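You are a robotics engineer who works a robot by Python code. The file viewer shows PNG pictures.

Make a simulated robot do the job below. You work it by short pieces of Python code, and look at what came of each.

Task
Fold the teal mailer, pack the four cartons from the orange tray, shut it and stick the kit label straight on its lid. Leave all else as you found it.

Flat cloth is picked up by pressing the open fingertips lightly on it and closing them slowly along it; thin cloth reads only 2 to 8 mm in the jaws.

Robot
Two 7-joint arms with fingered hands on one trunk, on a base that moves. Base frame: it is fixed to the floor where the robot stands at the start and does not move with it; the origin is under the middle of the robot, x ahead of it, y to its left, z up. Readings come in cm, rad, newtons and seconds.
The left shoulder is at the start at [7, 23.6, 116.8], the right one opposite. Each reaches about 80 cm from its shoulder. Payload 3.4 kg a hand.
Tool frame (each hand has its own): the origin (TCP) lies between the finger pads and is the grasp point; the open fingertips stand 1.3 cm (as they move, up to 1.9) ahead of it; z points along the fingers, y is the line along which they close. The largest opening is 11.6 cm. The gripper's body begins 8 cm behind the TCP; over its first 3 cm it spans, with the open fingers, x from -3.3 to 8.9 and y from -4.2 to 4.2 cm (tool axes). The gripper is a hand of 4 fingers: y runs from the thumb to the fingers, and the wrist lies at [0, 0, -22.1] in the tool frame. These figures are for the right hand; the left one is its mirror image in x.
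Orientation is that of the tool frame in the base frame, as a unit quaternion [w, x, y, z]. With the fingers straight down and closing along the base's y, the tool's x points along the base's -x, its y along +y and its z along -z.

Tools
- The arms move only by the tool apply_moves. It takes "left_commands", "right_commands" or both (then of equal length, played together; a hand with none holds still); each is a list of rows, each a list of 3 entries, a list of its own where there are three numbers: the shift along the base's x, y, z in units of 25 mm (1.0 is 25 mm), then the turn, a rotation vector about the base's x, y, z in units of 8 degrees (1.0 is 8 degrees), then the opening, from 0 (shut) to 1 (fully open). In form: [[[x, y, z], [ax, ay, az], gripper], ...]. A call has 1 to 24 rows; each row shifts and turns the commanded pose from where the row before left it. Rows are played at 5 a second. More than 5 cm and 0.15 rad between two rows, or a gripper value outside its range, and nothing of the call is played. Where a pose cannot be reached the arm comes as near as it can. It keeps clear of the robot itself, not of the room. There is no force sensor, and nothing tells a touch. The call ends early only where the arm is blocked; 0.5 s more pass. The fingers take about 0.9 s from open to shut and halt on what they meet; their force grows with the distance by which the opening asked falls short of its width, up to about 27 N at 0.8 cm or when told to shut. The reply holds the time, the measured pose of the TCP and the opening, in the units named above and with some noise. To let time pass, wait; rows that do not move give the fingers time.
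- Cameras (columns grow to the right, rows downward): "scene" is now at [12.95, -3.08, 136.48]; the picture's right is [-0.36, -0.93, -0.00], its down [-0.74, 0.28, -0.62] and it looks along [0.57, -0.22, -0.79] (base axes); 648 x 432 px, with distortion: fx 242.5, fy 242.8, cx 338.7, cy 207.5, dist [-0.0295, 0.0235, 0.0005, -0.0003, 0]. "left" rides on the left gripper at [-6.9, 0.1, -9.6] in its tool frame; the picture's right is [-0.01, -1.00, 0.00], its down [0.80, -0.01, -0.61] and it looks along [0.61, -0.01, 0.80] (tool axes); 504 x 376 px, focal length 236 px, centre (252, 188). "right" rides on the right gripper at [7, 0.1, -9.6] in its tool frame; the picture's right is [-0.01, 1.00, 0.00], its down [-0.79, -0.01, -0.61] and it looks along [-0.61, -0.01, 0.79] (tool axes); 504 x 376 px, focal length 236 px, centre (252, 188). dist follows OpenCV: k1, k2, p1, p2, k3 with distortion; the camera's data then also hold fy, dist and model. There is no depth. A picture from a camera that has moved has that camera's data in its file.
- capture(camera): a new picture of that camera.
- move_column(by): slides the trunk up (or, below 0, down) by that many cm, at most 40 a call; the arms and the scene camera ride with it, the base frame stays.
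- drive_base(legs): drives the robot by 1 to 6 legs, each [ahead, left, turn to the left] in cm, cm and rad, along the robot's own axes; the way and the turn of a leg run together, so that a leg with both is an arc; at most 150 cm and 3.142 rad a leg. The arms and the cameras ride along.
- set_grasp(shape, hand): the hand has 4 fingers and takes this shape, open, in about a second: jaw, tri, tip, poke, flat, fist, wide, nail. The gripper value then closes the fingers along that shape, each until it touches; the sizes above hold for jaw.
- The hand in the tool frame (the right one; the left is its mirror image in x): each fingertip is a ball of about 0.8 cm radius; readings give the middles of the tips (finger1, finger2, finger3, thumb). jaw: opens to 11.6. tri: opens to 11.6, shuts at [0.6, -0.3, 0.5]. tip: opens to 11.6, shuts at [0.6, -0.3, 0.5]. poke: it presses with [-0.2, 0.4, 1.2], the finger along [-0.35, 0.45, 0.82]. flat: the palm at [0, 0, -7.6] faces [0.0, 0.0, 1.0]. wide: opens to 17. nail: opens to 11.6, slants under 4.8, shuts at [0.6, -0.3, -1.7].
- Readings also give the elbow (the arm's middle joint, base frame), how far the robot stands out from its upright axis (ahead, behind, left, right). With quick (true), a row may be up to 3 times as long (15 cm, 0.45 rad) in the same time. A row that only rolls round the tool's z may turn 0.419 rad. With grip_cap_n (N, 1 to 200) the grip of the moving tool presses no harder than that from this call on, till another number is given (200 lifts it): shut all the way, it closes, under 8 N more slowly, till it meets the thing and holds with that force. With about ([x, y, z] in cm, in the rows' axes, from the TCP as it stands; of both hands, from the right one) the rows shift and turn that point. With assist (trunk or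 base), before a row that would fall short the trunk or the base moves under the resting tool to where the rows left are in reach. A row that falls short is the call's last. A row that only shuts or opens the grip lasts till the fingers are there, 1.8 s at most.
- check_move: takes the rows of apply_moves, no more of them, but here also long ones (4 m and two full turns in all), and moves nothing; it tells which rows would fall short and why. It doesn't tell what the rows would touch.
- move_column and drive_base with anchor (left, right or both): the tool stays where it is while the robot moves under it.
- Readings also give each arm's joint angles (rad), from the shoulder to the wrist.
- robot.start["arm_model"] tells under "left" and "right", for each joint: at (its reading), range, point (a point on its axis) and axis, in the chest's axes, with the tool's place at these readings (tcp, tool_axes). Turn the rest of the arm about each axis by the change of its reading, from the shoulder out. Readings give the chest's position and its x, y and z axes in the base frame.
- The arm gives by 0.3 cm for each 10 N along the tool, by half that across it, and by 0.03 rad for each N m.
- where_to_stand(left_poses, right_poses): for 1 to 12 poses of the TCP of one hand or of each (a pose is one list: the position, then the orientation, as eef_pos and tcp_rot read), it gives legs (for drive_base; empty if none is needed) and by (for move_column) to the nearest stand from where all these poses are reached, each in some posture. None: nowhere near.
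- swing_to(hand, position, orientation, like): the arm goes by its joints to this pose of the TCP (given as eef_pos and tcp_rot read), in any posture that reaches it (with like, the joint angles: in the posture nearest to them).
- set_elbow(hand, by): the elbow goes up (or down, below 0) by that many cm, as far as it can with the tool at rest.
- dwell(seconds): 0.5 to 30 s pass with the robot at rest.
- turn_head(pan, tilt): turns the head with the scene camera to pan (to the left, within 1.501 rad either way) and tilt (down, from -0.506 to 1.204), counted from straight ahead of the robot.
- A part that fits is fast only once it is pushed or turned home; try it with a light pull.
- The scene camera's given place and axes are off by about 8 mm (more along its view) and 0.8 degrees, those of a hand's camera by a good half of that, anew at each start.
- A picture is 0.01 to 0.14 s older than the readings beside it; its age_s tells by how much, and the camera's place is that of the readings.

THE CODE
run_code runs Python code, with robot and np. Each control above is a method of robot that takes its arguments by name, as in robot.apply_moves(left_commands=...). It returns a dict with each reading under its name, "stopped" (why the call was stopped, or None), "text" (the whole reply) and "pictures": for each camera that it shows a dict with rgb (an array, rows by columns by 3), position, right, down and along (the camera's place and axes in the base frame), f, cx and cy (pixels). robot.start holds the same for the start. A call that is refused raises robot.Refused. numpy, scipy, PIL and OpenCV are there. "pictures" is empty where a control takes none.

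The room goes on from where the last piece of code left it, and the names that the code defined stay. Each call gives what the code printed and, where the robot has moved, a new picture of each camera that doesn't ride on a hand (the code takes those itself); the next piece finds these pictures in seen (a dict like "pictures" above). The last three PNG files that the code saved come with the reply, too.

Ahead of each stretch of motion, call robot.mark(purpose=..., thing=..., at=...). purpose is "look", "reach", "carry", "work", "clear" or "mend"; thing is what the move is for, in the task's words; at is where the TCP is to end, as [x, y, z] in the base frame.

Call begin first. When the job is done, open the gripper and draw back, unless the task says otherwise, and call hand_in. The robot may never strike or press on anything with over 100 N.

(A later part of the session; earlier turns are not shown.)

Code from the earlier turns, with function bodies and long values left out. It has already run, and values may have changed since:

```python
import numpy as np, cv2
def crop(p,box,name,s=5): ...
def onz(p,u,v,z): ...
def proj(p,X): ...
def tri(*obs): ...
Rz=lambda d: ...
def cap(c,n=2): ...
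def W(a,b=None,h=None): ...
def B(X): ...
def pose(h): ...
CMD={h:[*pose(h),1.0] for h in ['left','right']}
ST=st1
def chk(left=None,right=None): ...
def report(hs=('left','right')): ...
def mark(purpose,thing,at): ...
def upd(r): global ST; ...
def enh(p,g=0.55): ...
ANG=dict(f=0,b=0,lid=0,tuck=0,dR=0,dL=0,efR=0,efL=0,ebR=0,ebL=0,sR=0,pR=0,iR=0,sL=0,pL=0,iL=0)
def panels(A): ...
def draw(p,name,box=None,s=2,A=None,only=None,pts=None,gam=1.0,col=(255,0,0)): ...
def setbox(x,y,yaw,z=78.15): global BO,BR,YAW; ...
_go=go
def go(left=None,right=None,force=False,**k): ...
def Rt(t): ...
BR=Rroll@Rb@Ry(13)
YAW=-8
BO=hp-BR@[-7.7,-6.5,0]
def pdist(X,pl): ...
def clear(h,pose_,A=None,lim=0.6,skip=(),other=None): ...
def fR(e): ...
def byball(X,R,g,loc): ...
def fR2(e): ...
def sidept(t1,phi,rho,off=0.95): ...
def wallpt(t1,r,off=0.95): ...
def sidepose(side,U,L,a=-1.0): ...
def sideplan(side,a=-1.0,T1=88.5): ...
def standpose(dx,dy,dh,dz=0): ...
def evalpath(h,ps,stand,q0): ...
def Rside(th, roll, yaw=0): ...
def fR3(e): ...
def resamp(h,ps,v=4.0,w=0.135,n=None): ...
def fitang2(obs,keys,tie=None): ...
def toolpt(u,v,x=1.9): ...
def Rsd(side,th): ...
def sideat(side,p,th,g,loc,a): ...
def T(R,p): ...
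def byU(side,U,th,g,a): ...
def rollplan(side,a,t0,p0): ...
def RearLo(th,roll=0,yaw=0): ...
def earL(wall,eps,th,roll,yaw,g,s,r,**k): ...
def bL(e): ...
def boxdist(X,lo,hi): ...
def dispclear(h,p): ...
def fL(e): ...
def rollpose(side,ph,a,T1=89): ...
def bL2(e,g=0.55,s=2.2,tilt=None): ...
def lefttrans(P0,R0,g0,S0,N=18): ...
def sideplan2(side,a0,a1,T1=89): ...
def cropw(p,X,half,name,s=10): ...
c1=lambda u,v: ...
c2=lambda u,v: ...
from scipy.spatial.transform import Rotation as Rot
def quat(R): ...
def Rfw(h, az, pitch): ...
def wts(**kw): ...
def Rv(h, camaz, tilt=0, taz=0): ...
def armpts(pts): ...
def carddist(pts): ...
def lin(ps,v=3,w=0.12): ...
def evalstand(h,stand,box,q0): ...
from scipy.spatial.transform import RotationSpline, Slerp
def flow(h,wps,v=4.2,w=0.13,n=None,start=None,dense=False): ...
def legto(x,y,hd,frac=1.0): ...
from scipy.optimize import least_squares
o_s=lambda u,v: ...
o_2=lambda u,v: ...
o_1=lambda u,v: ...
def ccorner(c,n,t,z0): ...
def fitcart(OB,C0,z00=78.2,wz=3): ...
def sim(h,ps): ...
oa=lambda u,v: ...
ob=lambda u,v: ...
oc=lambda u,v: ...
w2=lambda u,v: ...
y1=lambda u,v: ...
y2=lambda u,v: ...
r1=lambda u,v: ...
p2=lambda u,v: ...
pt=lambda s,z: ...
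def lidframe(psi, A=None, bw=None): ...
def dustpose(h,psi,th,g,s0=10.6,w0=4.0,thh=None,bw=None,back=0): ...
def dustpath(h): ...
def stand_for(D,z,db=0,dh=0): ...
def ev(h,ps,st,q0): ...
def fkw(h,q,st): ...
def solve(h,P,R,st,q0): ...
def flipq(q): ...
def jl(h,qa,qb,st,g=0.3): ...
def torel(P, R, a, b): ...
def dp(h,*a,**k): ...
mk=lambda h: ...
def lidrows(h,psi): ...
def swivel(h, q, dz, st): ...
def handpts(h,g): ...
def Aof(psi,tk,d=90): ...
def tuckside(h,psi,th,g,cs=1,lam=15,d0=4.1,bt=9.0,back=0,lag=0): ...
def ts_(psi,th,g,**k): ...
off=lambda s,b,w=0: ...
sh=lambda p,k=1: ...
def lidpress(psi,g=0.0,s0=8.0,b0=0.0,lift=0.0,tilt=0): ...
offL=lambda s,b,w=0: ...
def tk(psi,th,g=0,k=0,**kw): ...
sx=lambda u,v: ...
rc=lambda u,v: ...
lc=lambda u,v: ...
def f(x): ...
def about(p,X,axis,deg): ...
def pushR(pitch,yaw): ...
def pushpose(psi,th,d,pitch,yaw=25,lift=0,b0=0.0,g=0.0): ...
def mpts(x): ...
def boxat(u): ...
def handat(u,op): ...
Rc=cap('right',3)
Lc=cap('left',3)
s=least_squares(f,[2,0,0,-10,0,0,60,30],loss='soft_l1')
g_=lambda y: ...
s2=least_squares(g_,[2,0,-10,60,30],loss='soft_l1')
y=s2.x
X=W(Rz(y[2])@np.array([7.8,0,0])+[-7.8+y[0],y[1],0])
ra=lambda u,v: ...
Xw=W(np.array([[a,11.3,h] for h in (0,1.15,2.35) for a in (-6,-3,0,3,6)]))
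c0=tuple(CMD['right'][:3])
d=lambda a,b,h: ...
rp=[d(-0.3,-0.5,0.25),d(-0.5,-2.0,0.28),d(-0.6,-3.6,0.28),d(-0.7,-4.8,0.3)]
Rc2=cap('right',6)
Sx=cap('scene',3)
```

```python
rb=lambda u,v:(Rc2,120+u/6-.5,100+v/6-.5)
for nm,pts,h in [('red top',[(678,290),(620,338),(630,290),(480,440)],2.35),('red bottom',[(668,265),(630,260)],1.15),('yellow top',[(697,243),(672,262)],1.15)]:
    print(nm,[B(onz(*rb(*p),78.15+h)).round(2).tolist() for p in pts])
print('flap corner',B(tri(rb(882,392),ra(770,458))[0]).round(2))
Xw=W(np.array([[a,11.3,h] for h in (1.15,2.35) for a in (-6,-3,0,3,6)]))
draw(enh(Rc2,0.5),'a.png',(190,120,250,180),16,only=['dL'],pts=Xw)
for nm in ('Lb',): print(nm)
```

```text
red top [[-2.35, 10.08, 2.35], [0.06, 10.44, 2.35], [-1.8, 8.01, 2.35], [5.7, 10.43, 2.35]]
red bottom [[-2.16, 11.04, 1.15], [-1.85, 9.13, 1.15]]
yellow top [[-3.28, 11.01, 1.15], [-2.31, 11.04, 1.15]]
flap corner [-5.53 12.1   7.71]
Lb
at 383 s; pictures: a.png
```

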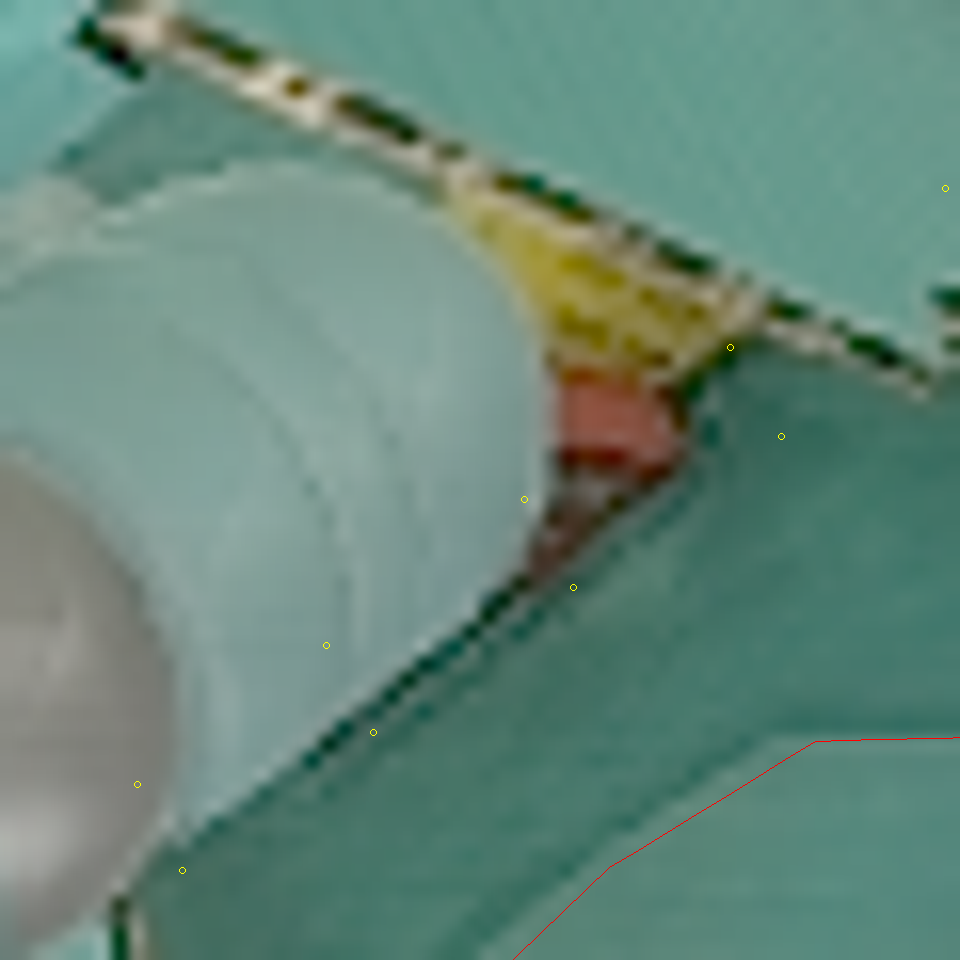

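```python
Rk=BR@Rsd('R',35)
def knock(gap): 
    tip=np.array([1.0,-12.35-0.75-gap-0.3,4.3]);return (W(tip)-Rk[:,2]*0.42,Rk,0.0)
k0=knock(12.5);c0=tuple(CMD['right'][:3]);print(np.degrees(Rot.from_matrix(Rk@c0[1].T).magnitude()))
rp=flow('right',[(c0[0]+BR@np.array([1.5,-4,-1.5]),Slerp([0,1],Rot.from_matrix([c0[1],Rk]))(0.3).as_matrix(),0.2),k0])
sweep=[knock(g) for g in (7.5,1.0,-5.0)]
Q,E,C,EL=ev('right',rp+sweep,np.array(standpose(0,0,0)),ST['right_q']);print(len(rp),E.max().round(2),Q[len(rp)-1:].round(2),EL[len(rp)-1].round(0))
print([clear('right',p,lim=1.2)[:2] for p in rp+[knock(0)]])
cl=CMD['left'];l1=(W(np.array([3.0,5.0,16.0])),Rv('left',90+YAW),0.0)
lp=flow('left',[(cl[0]+[0,0,1.2],cl[1],0.15),l1],n=len(rp))
t=chk(left=lp,right=rp)
```

```text
54.35349992171446
9 0.0 [[ 0.55  0.8  -1.01  0.99  2.24 -1.1  -1.94]
 [ 0.56  0.76 -1.05  1.08  2.19 -0.99 -1.84]
 [ 0.6   0.67 -1.1   1.13  2.12 -0.88 -1.72]
 [ 0.64  0.56 -1.16  1.12  2.05 -0.8  -1.62]] [ 48. -67. 112.]
[[], [], [], [], [], [], [], [], [], [(-0.02, 'tipc+', 'sR'), (-0.02, 'tipo+', 'sR')]]
check: every row is in reach
left fingertips at the last pose, as now bent (base frame): [[87.4, -20.9, 93.8], [87.0, -24.7, 94.1], [87.7, -24.9, 93.5], [88.2, -21.2, 93.7]]
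right fingertips at the last pose, as now bent (base frame): [[76.2, -50.5, 84.3], [79.8, -51.5, 84.3], [79.1, -54.1, 80.4], [75.5, -53.1, 80.5]]
at 383 s; pictures: scene
```

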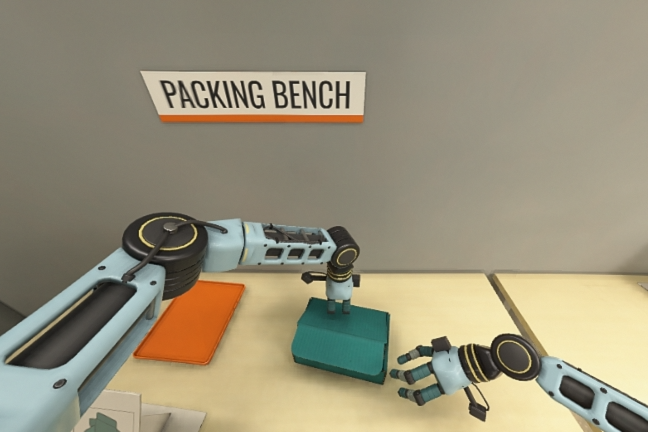

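```python
mark('mend','cartons in the teal mailer',knock(-5)[0])
go(left=lp,right=rp)
A=tuple(CMD['right'][:3]);cmds=[]
for p in sweep:
    cmds.append([[float(x) for x in (p[0]-A[0])/2.5],[0.0,0.0,0.0],0.0]);A=p
print(cmds)
r=robot.apply_moves(right_commands=cmds,quick=True);upd(r);CMD['right'][:3]=list(sweep[-1]);print(r['stopped']);report()
Rc=cap('right',3);Sx=cap('scene',3);crop(enh(Rc,0.75),(0,0,504,376),'r.png',2);crop(Sx,(230,260,440,432),'s.png',5)
```

```text
t 385.4 chest [ 35.25 -22.9  129.1 ]
left box [ 3.02  5.04 16.05] err [0.03 0.03 0.05] [ 0.3  0.1 -0.1] w 0.0 q [ 1.58  0.31 -2.    1.32  1.69 -1.16 -2.26] elb [ 73.   1. 128.]
   tips(box) [[2.43, 6.87, 15.7], [2.27, 3.12, 15.56], [3.51, 3.09, 15.66], [3.72, 6.83, 15.64]]
right box [  1.   -26.41   4.44] err [-0.04 -0.16 -0.1 ] [ 0.1 -0.1 -0.1] w 0.03 q [ 0.55  0.82 -1.01  1.01  2.25 -1.09 -1.94] elb [ 47. -67. 112.]
   tips(box) [[-0.93, -25.81, 4.62], [2.86, -25.88, 4.57], [2.94, -26.37, 3.81], [-0.9, -26.32, 3.84]]
[[[0.5052100451136766, 1.9351389640840353, -5.684341886080802e-15], [0.0, 0.0, 0.0], 0.0], [[0.6567730586477808, 2.515680653309249, 0.0], [0.0, 0.0, 0.0], 0.0], [[0.6062520541364108, 2.3221667569008444, 0.0], [0.0, 0.0, 0.0], 0.0]]
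None
left box [ 3.14  4.96 15.97] err [ 0.12 -0.07 -0.03] [0.2 0.2 0. ] w 0.0 q [ 1.58  0.31 -2.    1.32  1.69 -1.16 -2.26] elb [ 73.   1. 128.]
   tips(box) [[2.64, 6.87, 15.55], [2.67, 3.13, 15.56], [3.46, 3.07, 15.55], [3.55, 6.78, 15.61]]
right box [ 0.9  -8.75  4.65] err [-0.1   0.02  0.11] [ 0.1 -0.  -0.1] w 0.03 q [ 0.65  0.57 -1.18  1.15  2.07 -0.78 -1.62] elb [ 52. -62. 110.]
   tips(box) [[-1.04, -8.15, 4.83], [2.75, -8.22, 4.77], [2.83, -8.71, 4.02], [-1.01, -8.66, 4.05]]
at 387 s; pictures: scene, r.png, s.png
```

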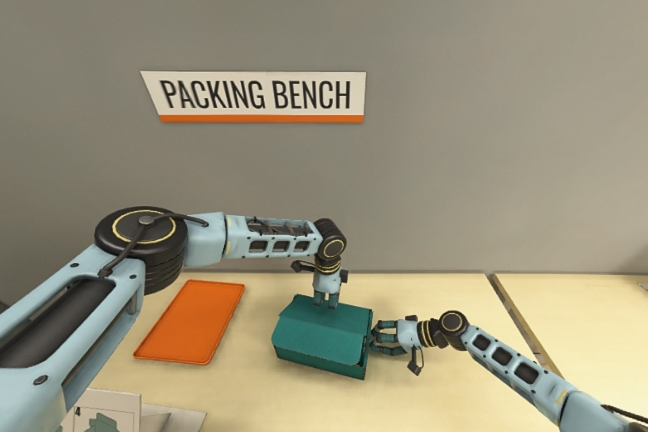

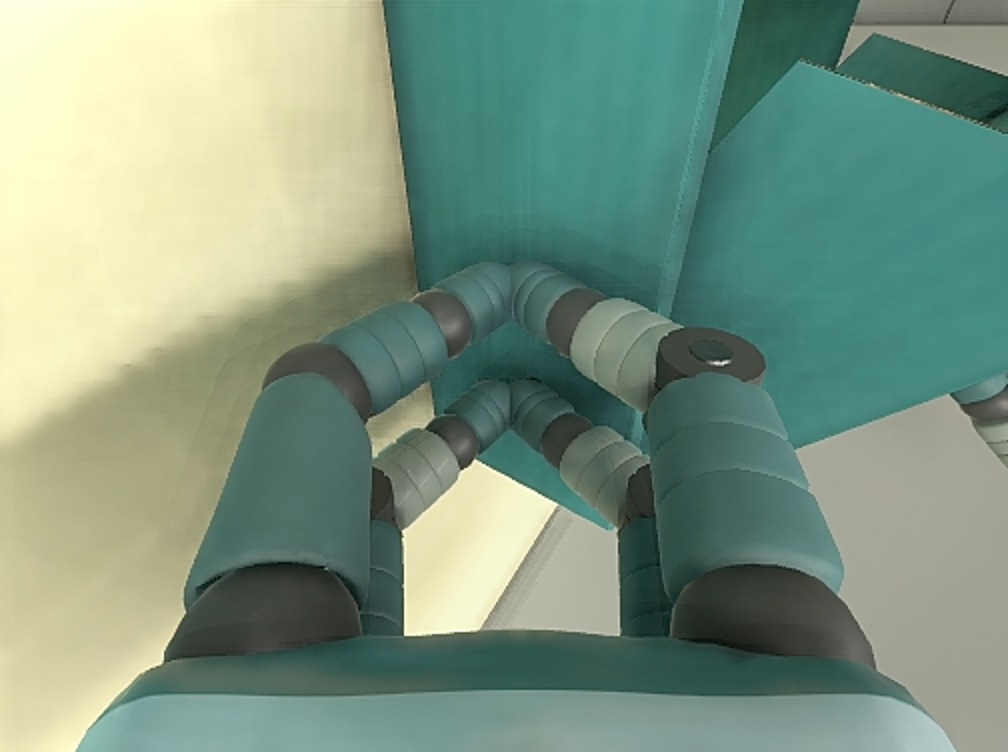

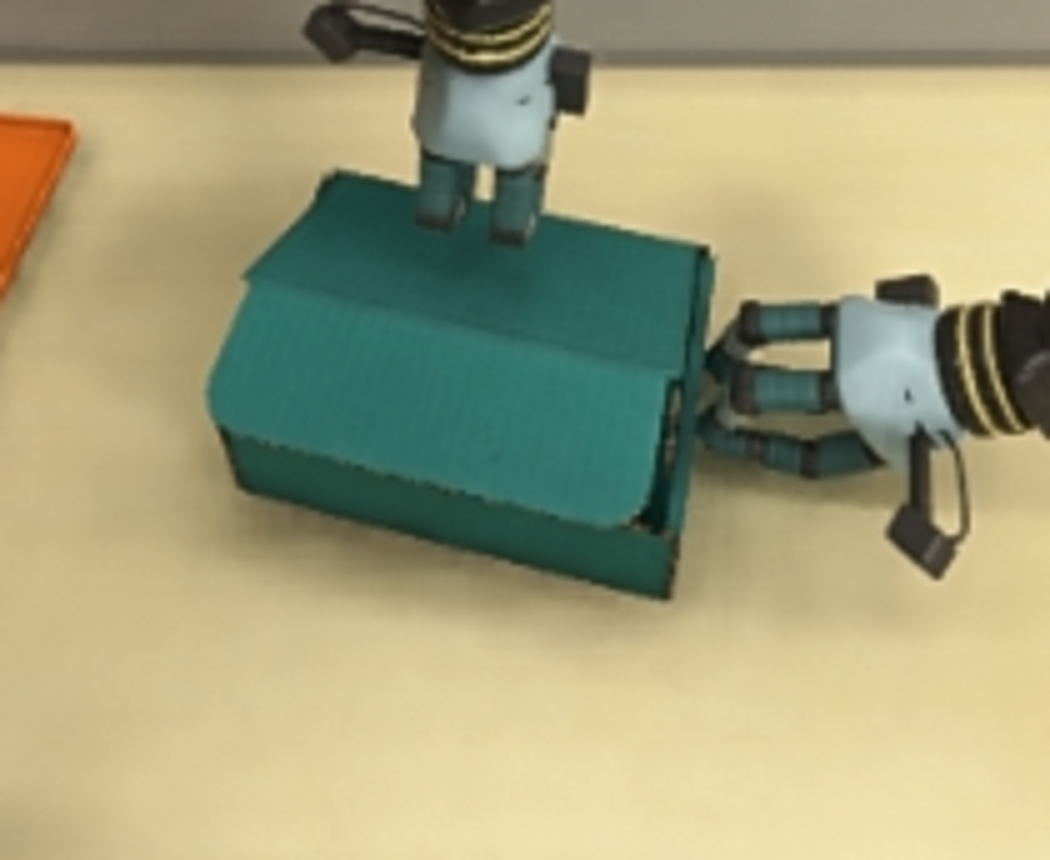

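```python
sx=lambda u,v:(Sx,230+u/5-.5,260+v/5-.5)
ob_=[('wTL',sx(325,174)),('wTR',sx(716,254)),('hL',sx(243,276)),('hR',sx(680,376)),('eL',sx(232,428)),('eR',sx(615,526)),('fBL',sx(240,490)),('fBR',sx(670,600)),('wTR',rc(612,530))]
g_=lambda y:f([y[0],y[1],0,y[2],0,0,y[3],y[4]])
s2=least_squares(g_,[0,5,0,55,30],loss='soft_l1');print(s2.x.round(2),g_(s2.x).round(1))
y=s2.x;X=W(Rz(y[2])@np.array([7.8,0,0])+[-7.8+y[0],y[1],0]);setbox(X[0],X[1],YAW+y[2]);ANG.update(lid=y[3],tuck=y[4]);print(BO,YAW)
report()
draw(Rc,'r.png',None,2,only=['dR','dL','lid','tuck','sR','f','base'],gam=0.7)
```

```text
[-0.31  5.1  -0.28 51.12 41.33] [-0.1 -0.4  0.5 -0.4 -0.7 -0.2  0.3 -0.5 -1.4  0.6 -1.8 -0.2  0.2  0.8  0.3  0.9 -0.1  0.6]
[ 84.27449762 -21.93373305  78.15      ] -14.911691291411685
left box [ 3.45 -0.08 15.97] err [ 0.12 -0.07 -0.03] [0.2 0.2 0. ] w 0.0 q [ 1.58  0.31 -2.    1.32  1.69 -1.16 -2.26] elb [ 73.   1. 128.]
   tips(box) [[2.94, 1.83, 15.55], [2.98, -1.91, 15.56], [3.77, -1.97, 15.55], [3.85, 1.74, 15.61]]
right box [  1.28 -13.8    4.65] err [-0.1   0.02  0.11] [ 0.1 -0.  -0.1] w 0.03 q [ 0.65  0.57 -1.18  1.15  2.07 -0.78 -1.62] elb [ 52. -62. 110.]
   tips(box) [[-0.67, -13.22, 4.83], [3.12, -13.26, 4.77], [3.21, -13.75, 4.02], [-0.63, -13.72, 4.05]]
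at 387 s; pictures: r.png
```

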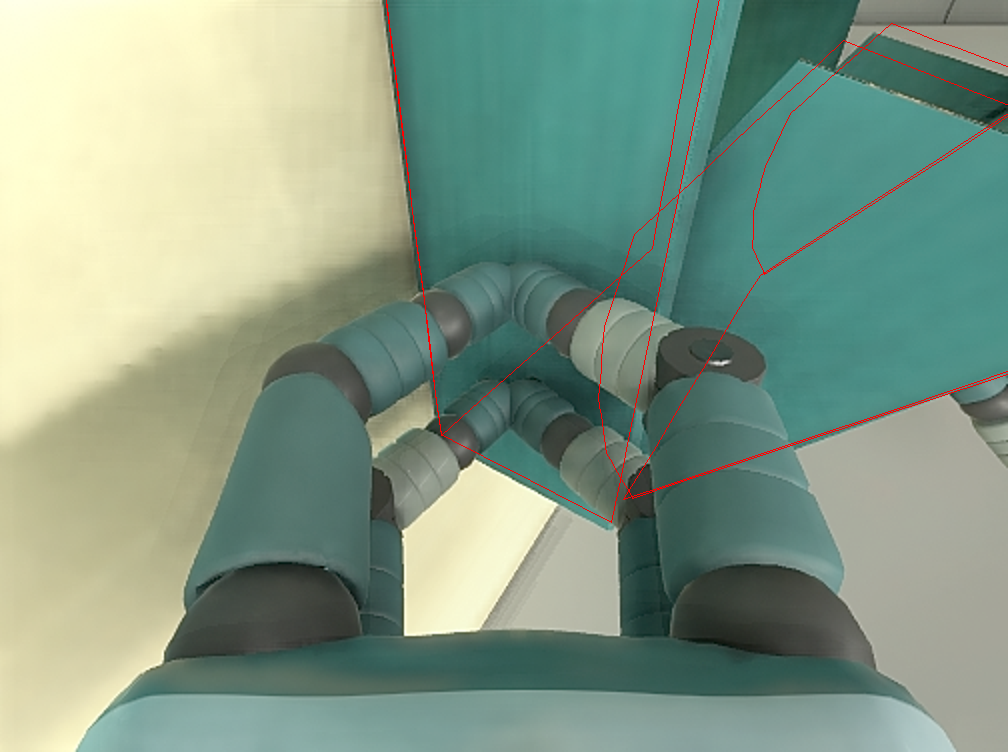

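```python
ANG.update(lid=53,tuck=32)
def campose(h,P,R):
    p={'left':Lc,'right':Rc}[h];P0,R0=CAMREF[h];q=dict(p);M=R@R0.T
    q['position']=P+M@(p['position']-P0)
    for k in ('right','down','along'): q[k]=M@p[k]
    return q
Lc=cap('left',2);Rc=cap('right',2);CAMREF={'left':pose('left'),'right':pose('right')}
def occl(C,X,skip=('base',)):
    S_=np.linspace(C,X,120)[:-4];return [k for k,v in panels(ANG).items() if not k.startswith('slot') and k not in skip and pdist(S_,W(v)).min()<0.2]
tg=W(np.array([[-2,10,2.2],[3,10,2.2],[-3,10.5,1.15]]))
for Xh,pit,yw in [((-13,-13,15),45,55),((-13,-11,17),50,50),((-14,-9,17),50,45),((-14,-7,18),55,40),((-15,-5,18),50,35),((-16,-4,17),45,35)]:
    R=pushR(pit,yw);P=W(np.array(Xh,float));c=campose('right',P,R)
    q,e,pts=solve('right',P,R,np.array(standpose(0,0,0)),[0.6,0.8,-1.2,2.0,0.8,-1.0,-1.0])
    print(Xh,B(c['position']).round(0),(proj(c,tg)*2).round(0).tolist(),[occl(c['position'],x) for x in tg],clear('right',(P,R,0),lim=1)[:1],q.round(1),round(e,2))
```

```text
(-13, -13, 15) [-20. -23.  17.] [[556.0, 261.0], [506.0, 273.0], [569.0, 248.0]] [['f'], [], ['f']] [] [ 0.4  0.9 -1.2  2.3  0.2 -0.9 -0.9] 0.0
(-13, -11, 17) [-21. -21.  20.] [[568.0, 258.0], [520.0, 275.0], [581.0, 244.0]] [['f'], [], ['f']] [(0.08, 'tipo-', 'tuck')] [ 0.5  0.8 -1.3  2.4  0.2 -1.1 -0.9] 0.0
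(-14, -9, 17) [-23. -18.  20.] [[568.0, 251.0], [522.0, 271.0], [581.0, 236.0]] [['f'], [], ['f']] [(0.16, 'tipo-', 'tuck')] [ 0.5  0.7 -1.3  2.3  0.1 -1.3 -0.7] 0.0
(-14, -7, 18) [-23. -15.  22.] [[574.0, 257.0], [530.0, 282.0], [587.0, 242.0]] [['f'], [], ['f']] [(0.91, 'tipo-', 'tuck')] [ 0.6  0.5 -1.4  2.3  0.2 -1.5 -0.6] 0.0
(-15, -5, 18) [-25. -12.  21.] [[570.0, 221.0], [529.0, 248.0], [584.0, 204.0]] [['f'], [], ['f']] [] [ 0.5  0.4 -1.4  2.3 -0.  -1.5 -0.6] 0.0
(-16, -4, 17) [-26. -11.  19.] [[553.0, 205.0], [512.0, 230.0], [567.0, 187.0]] [['f'], [], ['f']] [] [ 0.4  0.4 -1.5  2.2 -0.2 -1.4 -0.5] 0.0
at 387 s; pictures: none, as the robot has not moved
```

```python
out=[];stn=np.array(standpose(0,0,0))
for a_ in (-14.5,-13,-11.5):
 for b_ in (-14,-10,-6,-2):
  for h_ in (19.5,21,23):
   for pit in (40,50,60):
    for yw in (35,50,65):
        R=pushR(pit,yw);P=W(np.array([a_,b_,h_]));c=campose('right',P,R);uv=proj(c,tg)*2
        if uv[:,1].max()>250 or uv[:,1].min()<20 or uv[:,0].max()>950: continue
        Cb=B(c['position']);T_=B(tg[2]);hf=np.interp(-7.7,[Cb[0],T_[0]],[Cb[2],T_[2]])
        T2=B(tg[1]);ht=np.interp(-11.6,[Cb[0],T2[0]],[Cb[2],T2[2]])
        if hf<7.9 or ht>15.8: continue
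        if clear('right',(P,R,0),lim=0.8): continue
        q,e,pts=solve('right',P,R,stn,[0.6,0.8,-1.2,2.0,0.8,-1.0,-1.0])
        out.append((round(q[3],2),(a_,b_,h_),pit,yw,Cb.round(0).tolist(),round(hf,1),round(ht,1),uv.round(0).tolist(),q.round(1)))
out.sort(key=lambda x:x[0]);print(len(out))
for o in out[:14]: print(*o)
```

```text
0
at 387 s; pictures: none, as the robot has not moved
```

```python
for Xh,pit,yw in [((-9.5,-17,17),48,72),((-9.5,-17,15.5),42,72),((-10.5,-16.5,17),45,66)]:
    R=pushR(pit,yw);P=W(np.array(Xh,float));c=campose('right',P,R)
    q,e,pts=solve('right',P,R,stn,[0.6,0.8,-1.2,2.0,1.2,-0.8,-1.5])
    print(Xh,B(c['position']).round(0),(proj(c,tg)*2).round(0).tolist(),[occl(c['position'],x) for x in tg],clear('right',(P,R,0.4),lim=1.5)[:1],q.round(1),round(e,2))
Vp=(W(np.array([-9.0,-17,17.5])),pushR(50,73),0.4);c0=tuple(CMD['right'][:3])
rp=flow('right',[(c0[0]+BR@np.array([-1.5,-3.5,2]),Slerp([0,1],Rot.from_matrix([c0[1],Vp[1]]))(0.15).as_matrix(),0.0),Vp],w=0.138)
Q,E,C,EL=ev('right',rp,stn,ST['right_q']);print(len(rp),E.max().round(2),np.abs(np.diff(Q,axis=0)).max().round(2),np.abs(Q[:,5]).round(1),Q[-1].round(2));print([clear('right',p,lim=1.0)[:1] for p in rp])
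c=campose('right',*Vp[:2]);print((proj(c,tg)*2).round(0).tolist(),[occl(c['position'],x) for x in tg])
```

```text
(-9.5, -17, 17) [-13. -29.  20.] [[519.0, 271.0], [468.0, 278.0], [531.0, 260.0]] [[], [], []] [] [ 0.6  1.1 -1.2  2.3  1.  -0.7 -1.6] 0.0
(-9.5, -17, 15.5) [-13. -29.  17.] [[519.0, 249.0], [466.0, 256.0], [531.0, 238.0]] [[], ['dR'], []] [] [ 0.5  1.1 -1.2  2.2  1.  -0.5 -1.7] 0.0
(-10.5, -16.5, 17) [-16. -28.  19.] [[539.0, 250.0], [489.0, 259.0], [551.0, 239.0]] [[], [], ['f']] [] [ 0.4  1.1 -1.1  2.3  0.7 -0.7 -1.4] 0.0
12 0.0 0.13 [0.8 0.8 0.7 0.7 0.7 0.7 0.6 0.6 0.7 0.7 0.7 0.7] [ 0.74  1.11 -1.3   2.25  1.01 -0.72 -1.61]
[[], [], [], [], [], [], [], [], [], [], [], []]
[[519.0, 277.0], [468.0, 284.0], [530.0, 267.0]] [[], [], []]
at 387 s; pictures: none, as the robot has not moved
```

```python
mark('reach','teal mailer tuck flap',Vp[0])
go(right=rp)
Rc3=cap('right',8);Sx=cap('scene',3);draw(Rc3,'r.png',None,2,only=['dR','dL','lid','tuck','sR','f','base'],gam=0.7)
Xw=W(np.array([[a,11.3,h] for h in (1.15,2.2) for a in (-6,-3,0,3,6)]))
draw(enh(Rc3,0.5),'a.png',(205,105,295,185),11,only=['dL'],pts=Xw)
```

```text
t 389.6 chest [ 35.23 -22.86 129.07]
left box [ 3.46 -0.06 15.94] err [ 0.14 -0.06 -0.06] [0.2 0.2 0. ] w 0.0 q [ 1.58  0.3  -2.    1.32  1.7  -1.16 -2.26] elb [ 73.   1. 128.]
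   tips(box) [[2.95, 1.84, 15.52], [2.99, -1.9, 15.53], [3.78, -1.96, 15.52], [3.86, 1.75, 15.58]]
right box [ -9.05 -17.09  17.59] err [-0.07 -0.08  0.09] [ 0.3 -0.2 -0.2] w 4.54 q [ 0.76  1.12 -1.33  2.26  1.01 -0.71 -1.6 ] elb [ 45. -72. 119.]
   tips(box) [[-12.33, -17.23, 16.03], [-11.43, -14.49, 18.54], [-5.47, -16.33, 18.45], [-6.45, -19.12, 15.97]]
at 390 s; pictures: scene, r.png, a.png
```

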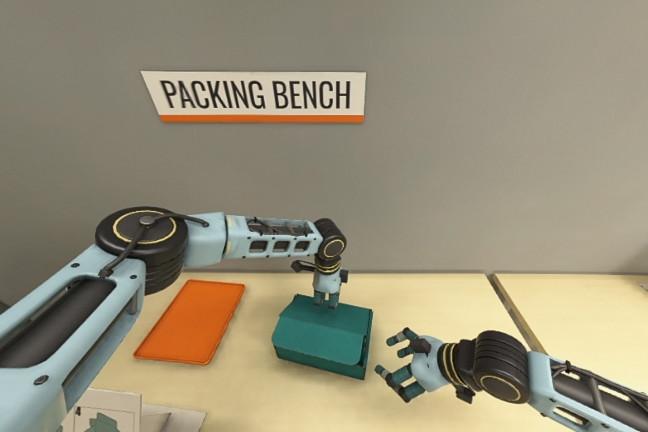

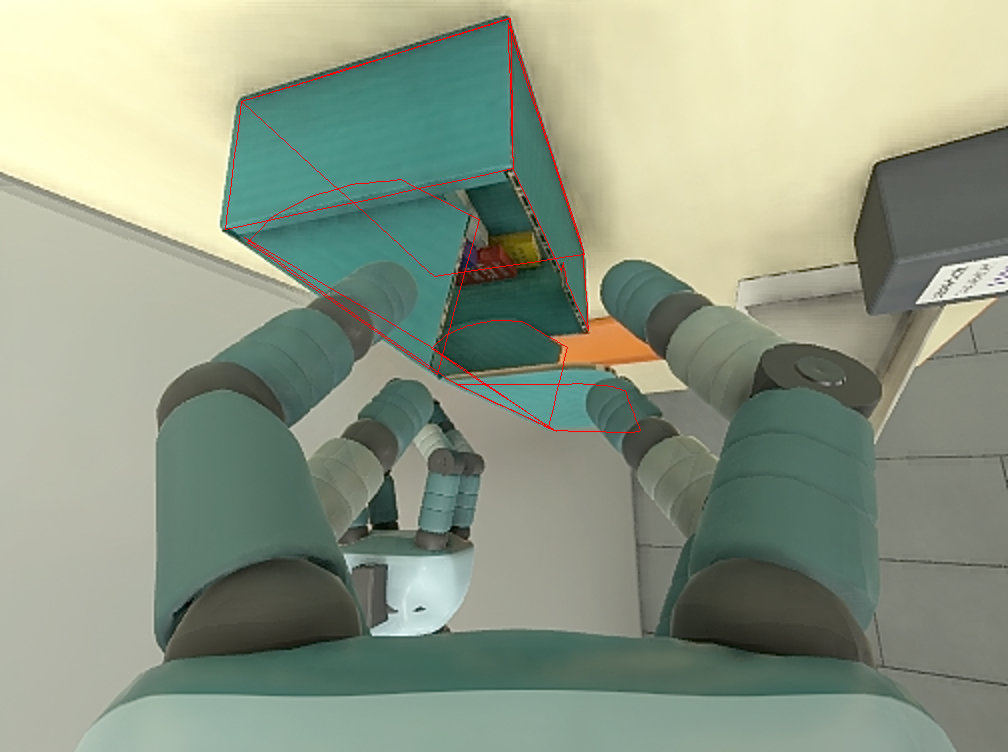

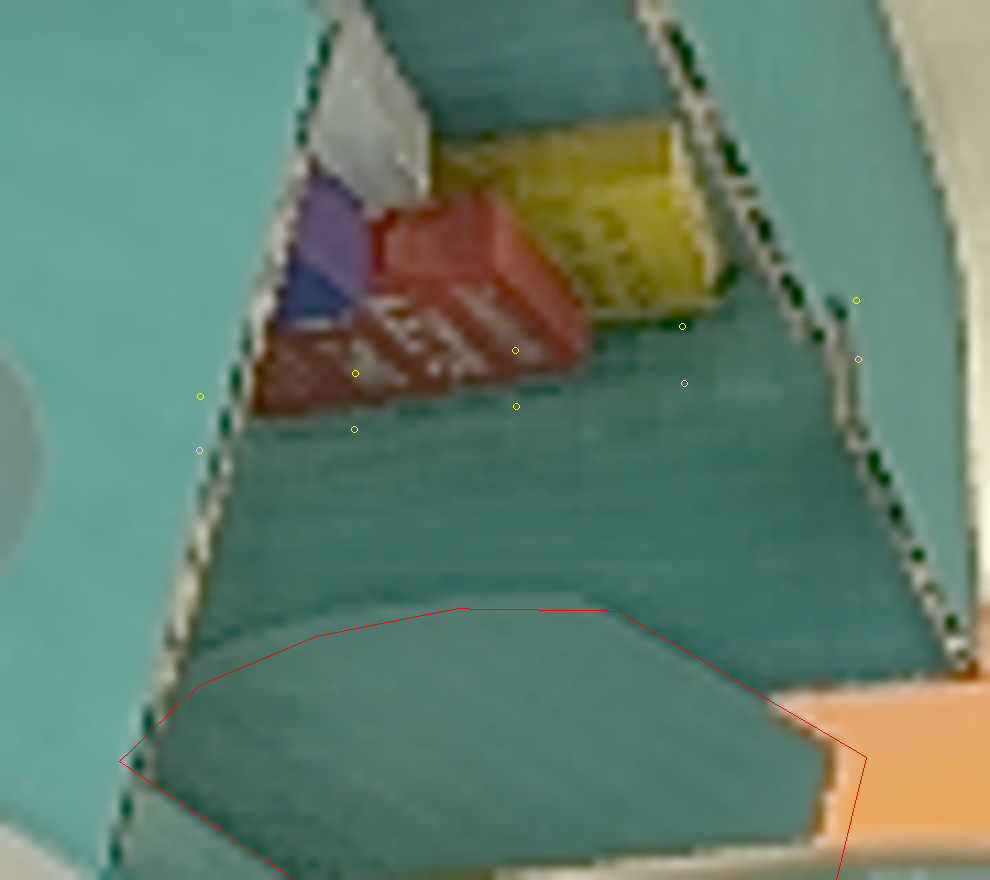

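```python
rd=lambda u,v:(Rc3,205+u/11-.5,105+v/11-.5);rc=lambda u,v:(Rc3,u/2-.5,v/2-.5)
crop(enh(Rc3,0.7),(100,0,330,225),'a.png',4)
for nm,pts,h in [('yellow bottom',[(432,143),(675,120)],0),('yellow top',[(450,198),(672,178),(718,303),(595,320)],1.1),('red bottom',[(378,218),(492,192),(587,315)],1.1),('red top',[(497,265),(585,368),(255,415)],2.3),('white bottom',[(360,0),(430,125)],0),('white top',[(428,200)],1.35)]:
    print(nm,[B(onz(*rd(*p),78.15+h)).round(2).tolist() for p in pts])
print('left wall top',[B(onz(*rd(*p),78.15+h)).round(2).tolist() for p in [(770,692),(975,675)] for h in (7.9,8.1)],'front top',B(onz(*rd(965,660),78.15+7.55)).round(2))
```

```text
yellow bottom [[-0.32, 6.05, 0.0], [-4.09, 6.58, 0.0]]
yellow top [[-0.68, 5.84, 1.1], [-4.08, 6.33, 1.1], [-3.76, 10.72, 1.1], [-1.62, 10.68, 1.1]]
red bottom [[0.6, 6.09, 1.1], [-1.35, 5.87, 1.1], [-1.54, 10.45, 1.1]]
red top [[-1.41, 5.92, 2.3], [-1.64, 9.94, 2.3], [4.33, 9.94, 2.3]]
white bottom [[-0.69, 1.96, 0.0], [-0.47, 5.52, 0.0]]
white top [[-0.5, 5.35, 1.35]]
left wall top [[-4.36, 11.05, 7.9], [-4.49, 10.41, 8.1], [-7.66, 11.25, 7.9], [-7.74, 10.62, 8.1]] front top [-7.48 11.51  7.55]
at 390 s; pictures: a.png
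```

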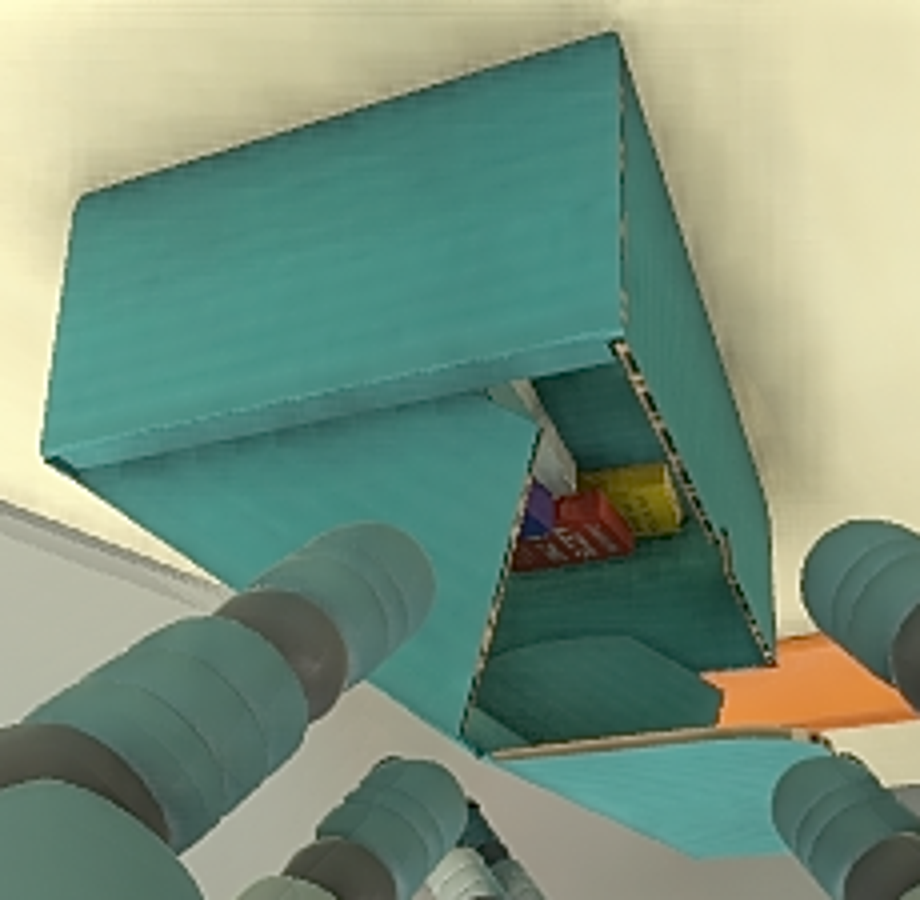

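```python
r4=lambda u,v:(Rc3,100+u/4-.5,v/4-.5)
ob_=[('wTL',sx(325,174)),('wTR',sx(716,254)),('hL',sx(243,276)),('hR',sx(680,376)),('eL',sx(232,428)),('eR',sx(615,526)),('fBL',sx(240,490)),('fBR',sx(670,600)),
     ('hR',r4(478,756)),('hL',r4(697,857)),('eR',r4(822,738)),('fBR',r4(616,32)),('bBR',r4(78,198)),('wTR',r4(42,457)),('fTR',r4(622,345)),('fTL',r4(773,662)),('fBL',r4(768,505))]
s2=least_squares(g_,[0,0,0,53,35],loss='soft_l1');print(s2.x.round(2),g_(s2.x).round(1))
print('hR',B(tri(sx(680,376),r4(478,756))[0]).round(2),'hL',B(tri(sx(243,276),r4(697,857))[0]).round(2),'eR',B(tri(sx(615,526),r4(822,738))[0]).round(2))
y=s2.x;X=W(Rz(y[2])@np.array([7.8,0,0])+[-7.8+y[0],y[1],0]);setbox(X[0],X[1],YAW+y[2]);ANG.update(lid=y[3],tuck=y[4]);print(BO,YAW,panels(ANG)['lid'][1].round(2),panels(ANG)['tuck'][3].round(2))
draw(Rc3,'r.png',(100,0,330,225),4,only=['dR','dL','lid','tuck','f'],gam=0.7)
```

```text
[ 0.27  0.09 -0.11 51.96 43.18] [ 0.  -1.3  0.3 -1.2 -0.6 -0.4 -0.1 -0.7 -1.1  0.7 -2.2 -0.1  0.3 -0.4  0.  -0.3  2.1  5.   1.8  3.   1.1 -0.1 -1.  -0.1 -1.7 -0.  -1.9  1.3  0.1 -1.7  0.6  0.2 -0.2  0.5]
hR [ -4.16 -11.07  16.26] hL [-3.98 11.21 16.16] eR [-11.12  -9.16  16.03]
[ 84.55279182 -21.92542062  78.15      ] -15.019757602723569 [ -4.53 -11.1   16.71] [-11.42  -8.8   15.92]
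at 390 s; pictures: r.png
```

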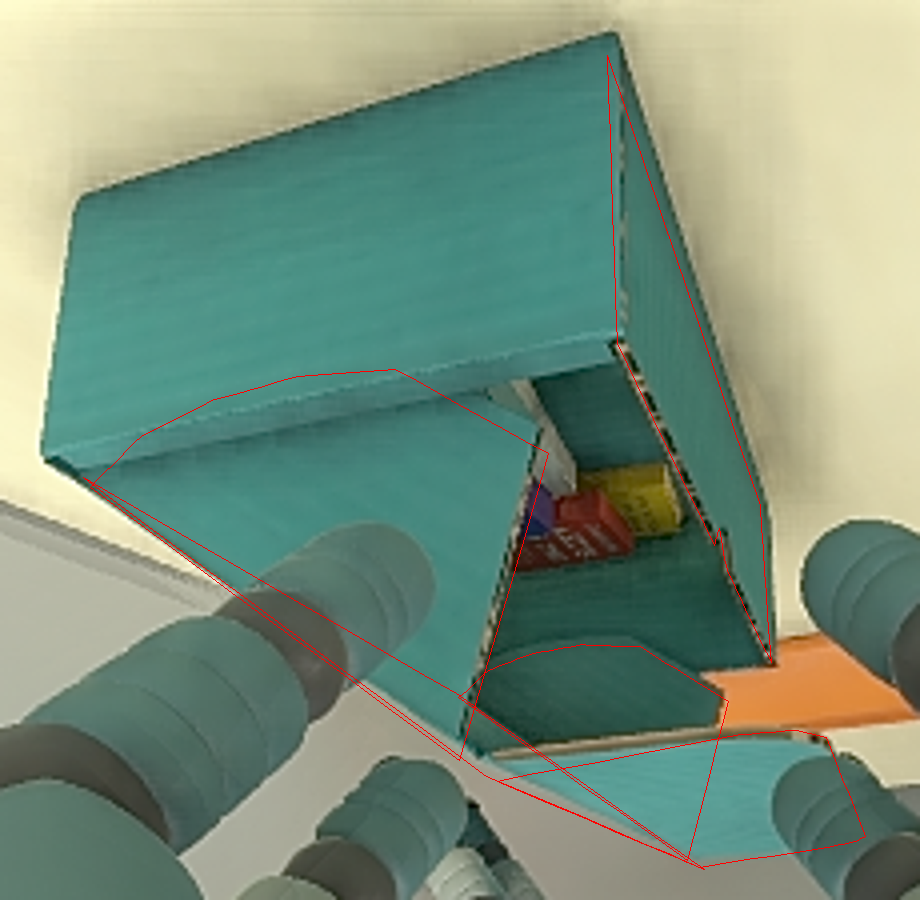

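```python
ANG.update(b=87.3);ANG.update(Aof(56,35.3));print(panels(ANG)['lid'][1].round(2),panels(ANG)['tuck'][3].round(2))
hov=pushpose(56,35,5.7,68,35,lift=1.5);c0=tuple(CMD['right'][:3]);slR=Slerp([0,1],Rot.from_matrix([c0[1],hov[1]]))
rp=flow('right',[(W(np.array([-10.5,-14.5,20.3])),slR(0.3).as_matrix(),0.1),(W(np.array([-12,-7,20.0])),slR(0.7).as_matrix(),0.0),hov],v=3.5)
TS=(35,42,50,58,66,74,82,90,97,103,107,109)
push=[pushpose(56,t,np.interp(t,[35,109],[5.7,4.9]),np.interp(t,[35,109],[68,42]),np.interp(t,[35,109],[35,25])) for t in TS]
Q,E,C,EL=ev('right',rp+push,stn,ST['right_q']);print(len(rp),E.max().round(2),np.abs(np.diff(Q,axis=0)).max().round(2),np.abs(Q[:,5]).round(1),Q[:,3].max().round(2))
lt=lidpress(56,s0=3.2,lift=0.33)
lp=flow('left',[(lt[0]+[0,0,1.5],lt[1],0.0),(lt[0]+[0,0,0.25],lt[1],0.0)],n=len(rp))
print([clear('right',p,lim=0.8,other=lt)[:1] for p in rp]);print([clear('left',p,lim=0.5)[:1] for p in lp])
Q,E,C,EL=ev('left',lp,stn,ST['left_q']);print(E.max().round(2),Q[-1].round(2),C.min().round(1))
t=chk(left=lp,right=rp)
if 'every row' in t:
    mark('reach','teal mailer tuck flap',hov[0])
    go(left=lp,right=rp)
    Rc=cap('right',3);draw(Rc,'r.png',None,2,only=['dR','dL','lid','tuck','f'],gam=0.7);Lc=cap('left',3);draw(Lc,'l.png',None,2,only=['lid','tuck'],gam=0.7)
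```

```text
[ -4.42 -11.1   16.1 ] [-11.36  -8.8   15.92]
7 0.0 0.25 [0.8 1.  1.2 1.4 1.5 1.6 1.6 1.6 1.6 1.5 1.5 1.4 1.4 1.4 1.4 1.3 1.3 1.3 1.3] 2.36
[[], [], [], [], [], [], [(0.66, 'tipc-', 'tuck')]]
[[], [], [], [], [], [], [(0.39, 'tipc+', 'lid')]]
0.0 [ 1.42  0.14 -1.99  0.93  1.72 -1.13 -2.47] 23.0
check: every row is in reach
left fingertips at the last pose, as now bent (base frame): [[91.0, -21.8, 88.9], [90.0, -25.4, 88.9], [90.9, -25.7, 88.9], [91.8, -22.1, 89.0]]
right fingertips at the last pose, as now bent (base frame): [[70.4, -17.7, 95.1], [73.7, -16.5, 96.6], [75.8, -22.3, 96.6], [72.5, -23.5, 95.1]]
t 392.4 chest [ 35.38 -22.64 129.04]
left box [ 6.8   0.19 11.19] err [0.11 0.17 0.02] [0.1 0.1 0.4] w 0.0 q [ 1.42  0.15 -1.97  0.95  1.7  -1.14 -2.45] elb [ 72.  -3. 124.]
   tips(box) [[6.29, 2.1, 10.76], [6.34, -1.64, 10.78], [7.13, -1.7, 10.77], [7.2, 2.01, 10.83]]
right box [-11.69  -1.19  18.24] err [-0.04 -0.08  0.09] [ 0.1 -0.2 -0. ] w 0.0 q [ 0.84  0.18 -1.38  1.92  0.55 -1.63 -0.53] elb [ 58. -52. 111.]
   tips(box) [[-13.38, -1.65, 17.21], [-10.47, 0.35, 18.57], [-9.94, -0.5, 18.56], [-12.82, -2.41, 17.11]]
at 392 s; pictures: scene, r.png, l.png
```

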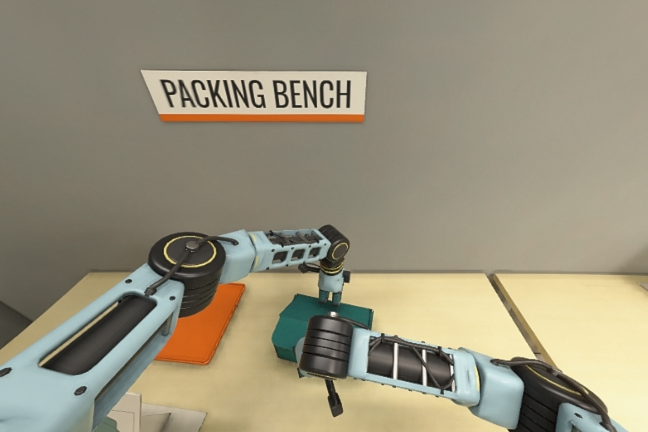

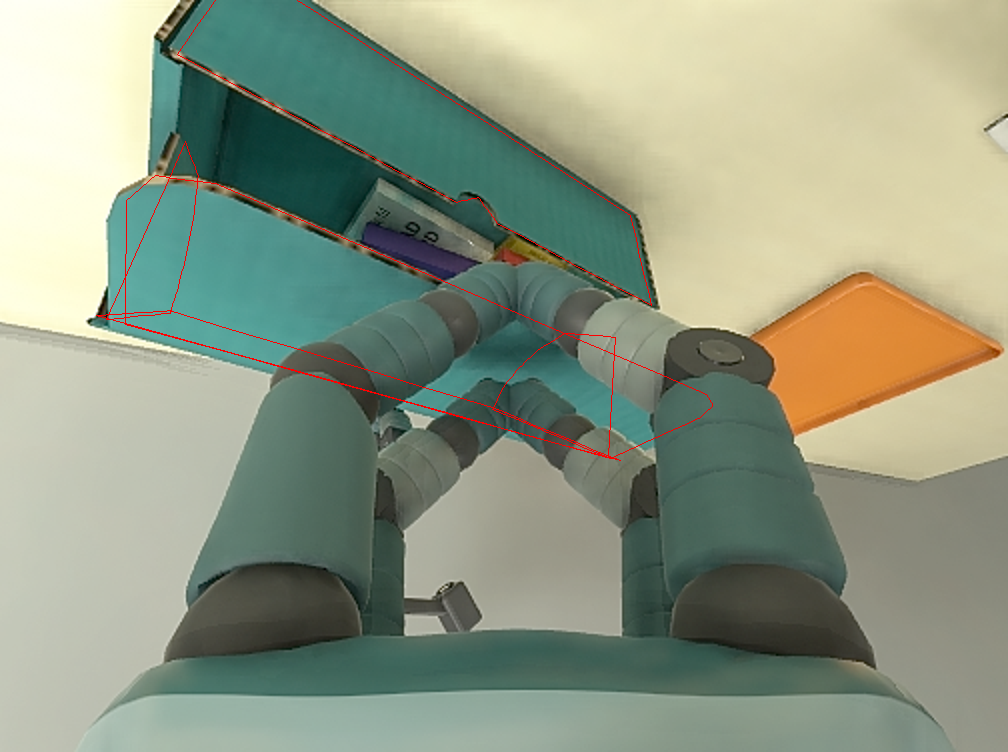

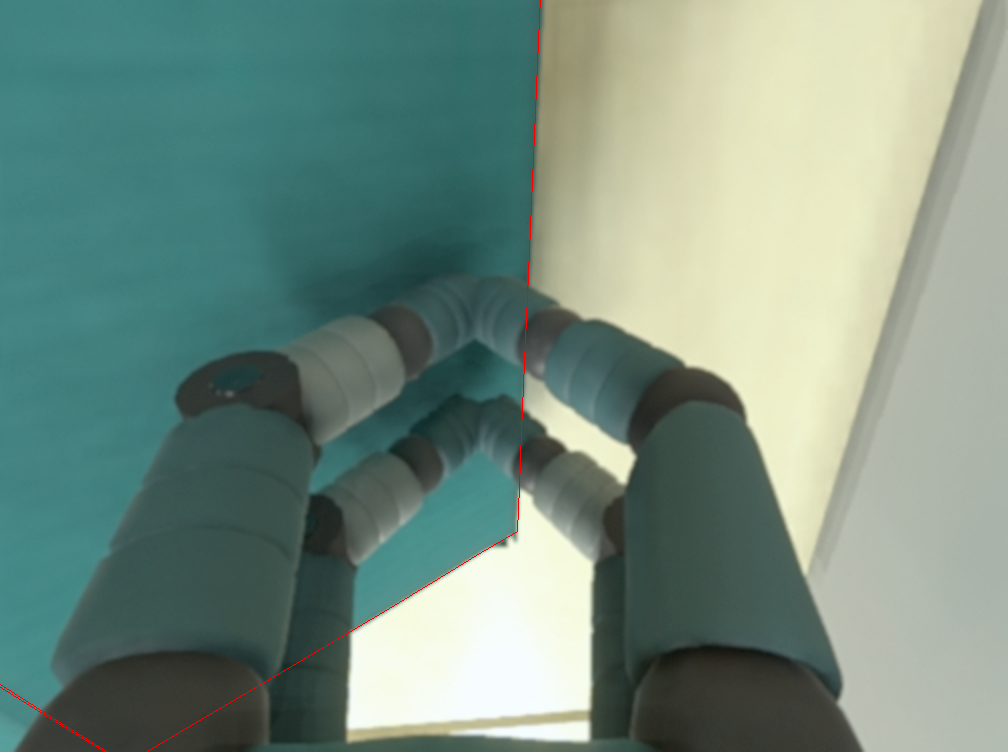

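```python
import inspect
print(ANG); print(BO,YAW); print(BR)
for h in ['left','right']:
    print(h,pose(h),CMD[h])
print(len(push), TS)
```

```text
{'f': 89, 'b': 87.3, 'lid': 58.7, 'tuck': 35.3, 'dR': 90, 'dL': 90, 'efR': 90, 'efL': 90, 'ebR': 90, 'ebL': 90, 'sR': 90, 'pR': 90, 'iR': 90, 'sL': 90, 'pL': 90, 'iL': 90}
[ 84.55279182 -21.92542062  78.15      ] -15.019757602723569
[[ 0.96583652  0.25915211  0.        ]
 [-0.25915211  0.96583652  0.        ]
 [ 0.          0.          1.        ]]
left (array([ 91.16817643, -23.50007335,  89.33884111]), array([[-0.25219143, -0.96767493, -0.00217302],
       [-0.96767608,  0.25218679,  0.00219756],
       [-0.00157852,  0.00265699, -0.99999522]])) [array([ 91.05737266, -23.67072207,  89.31720201]), array([[-0.25915211, -0.96583652,  0.        ],
       [-0.96583652,  0.25915211,  0.        ],
       [-0.        ,  0.        , -1.        ]]), 0.0]
right (array([ 72.9501338 , -20.04632451,  96.39118492]), array([[-0.87017214, -0.34122189,  0.35548287],
       [-0.31575806,  0.93998273,  0.12934185],
       [-0.37828203,  0.00030309, -0.92569034]])) [array([ 72.99015382, -19.96256459,  96.30215009]), array([[-0.87137713, -0.34169608,  0.35205921],
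       [-0.31681509,  0.93981051,  0.12800161],
       [-0.37460659, -0.        , -0.92718385]]), 0.0]
12 (35, 42, 50, 58, 66, 74, 82, 90, 97, 103, 107, 109)
at 392 s; pictures: none, as the robot has not moved
```

```python
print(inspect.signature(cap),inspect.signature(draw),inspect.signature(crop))
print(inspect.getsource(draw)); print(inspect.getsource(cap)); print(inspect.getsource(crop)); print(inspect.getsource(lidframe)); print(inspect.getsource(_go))
for p in push: print(B(p[0]).round(2))
print(B(lt[0]).round(2), B(hov[0]).round(2))
```

```text
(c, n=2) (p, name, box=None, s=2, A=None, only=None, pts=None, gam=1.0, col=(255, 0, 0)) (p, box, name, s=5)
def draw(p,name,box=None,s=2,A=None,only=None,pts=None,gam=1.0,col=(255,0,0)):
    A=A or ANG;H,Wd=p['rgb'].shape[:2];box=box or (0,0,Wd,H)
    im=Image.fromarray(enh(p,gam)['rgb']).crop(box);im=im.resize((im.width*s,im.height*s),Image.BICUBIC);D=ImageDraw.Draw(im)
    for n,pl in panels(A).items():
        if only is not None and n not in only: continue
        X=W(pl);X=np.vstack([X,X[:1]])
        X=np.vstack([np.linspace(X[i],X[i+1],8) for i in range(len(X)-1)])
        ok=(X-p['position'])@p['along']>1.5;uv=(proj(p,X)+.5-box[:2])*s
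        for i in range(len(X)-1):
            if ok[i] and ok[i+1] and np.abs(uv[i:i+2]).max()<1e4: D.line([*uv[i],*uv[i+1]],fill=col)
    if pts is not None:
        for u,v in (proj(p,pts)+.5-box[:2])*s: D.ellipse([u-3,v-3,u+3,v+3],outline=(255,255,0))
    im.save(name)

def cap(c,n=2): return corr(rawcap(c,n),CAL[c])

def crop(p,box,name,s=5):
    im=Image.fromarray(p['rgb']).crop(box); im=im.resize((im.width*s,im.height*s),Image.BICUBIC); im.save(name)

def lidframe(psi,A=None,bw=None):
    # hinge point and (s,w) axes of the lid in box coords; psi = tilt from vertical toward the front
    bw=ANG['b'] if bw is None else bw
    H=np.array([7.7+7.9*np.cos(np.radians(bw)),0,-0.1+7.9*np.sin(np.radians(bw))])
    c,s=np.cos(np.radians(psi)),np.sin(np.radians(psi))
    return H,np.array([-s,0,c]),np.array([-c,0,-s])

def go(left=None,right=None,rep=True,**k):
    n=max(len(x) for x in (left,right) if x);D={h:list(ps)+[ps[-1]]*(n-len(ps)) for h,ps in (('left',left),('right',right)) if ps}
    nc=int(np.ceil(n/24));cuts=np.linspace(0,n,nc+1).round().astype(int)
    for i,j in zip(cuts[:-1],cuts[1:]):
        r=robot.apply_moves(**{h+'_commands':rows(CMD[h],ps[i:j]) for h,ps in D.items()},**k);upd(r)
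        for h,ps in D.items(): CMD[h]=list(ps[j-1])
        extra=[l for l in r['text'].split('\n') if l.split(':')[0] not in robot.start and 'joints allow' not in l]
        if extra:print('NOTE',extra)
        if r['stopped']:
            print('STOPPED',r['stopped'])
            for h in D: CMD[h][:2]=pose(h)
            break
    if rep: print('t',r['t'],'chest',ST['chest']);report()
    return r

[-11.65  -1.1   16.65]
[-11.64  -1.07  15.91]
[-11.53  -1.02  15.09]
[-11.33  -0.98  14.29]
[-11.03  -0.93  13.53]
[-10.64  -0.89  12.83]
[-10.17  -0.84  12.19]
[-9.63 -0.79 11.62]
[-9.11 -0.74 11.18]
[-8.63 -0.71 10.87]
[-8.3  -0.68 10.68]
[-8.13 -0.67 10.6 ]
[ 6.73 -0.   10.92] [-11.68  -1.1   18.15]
at 392 s; pictures: none, as the robot has not moved
```

```python
S=cap('scene');Lc=cap('left');Rc=cap('right')
u=proj(S,W(np.array([[0,0,8.]])))[0];print(u)
bx=(int(u[0])-110,int(u[1])-90,int(u[0])+110,int(u[1])+70)
crop(S,bx,'s.png',5)
draw(Lc,'l.png',s=2,only=['lid','tuck','f','sL','sR'])
draw(Rc,'r.png',s=2,only=['lid','tuck','f','sL','sR'])
```

```text
[326.19204566 324.75951959]
at 392 s; pictures: s.png, l.png, r.png
```

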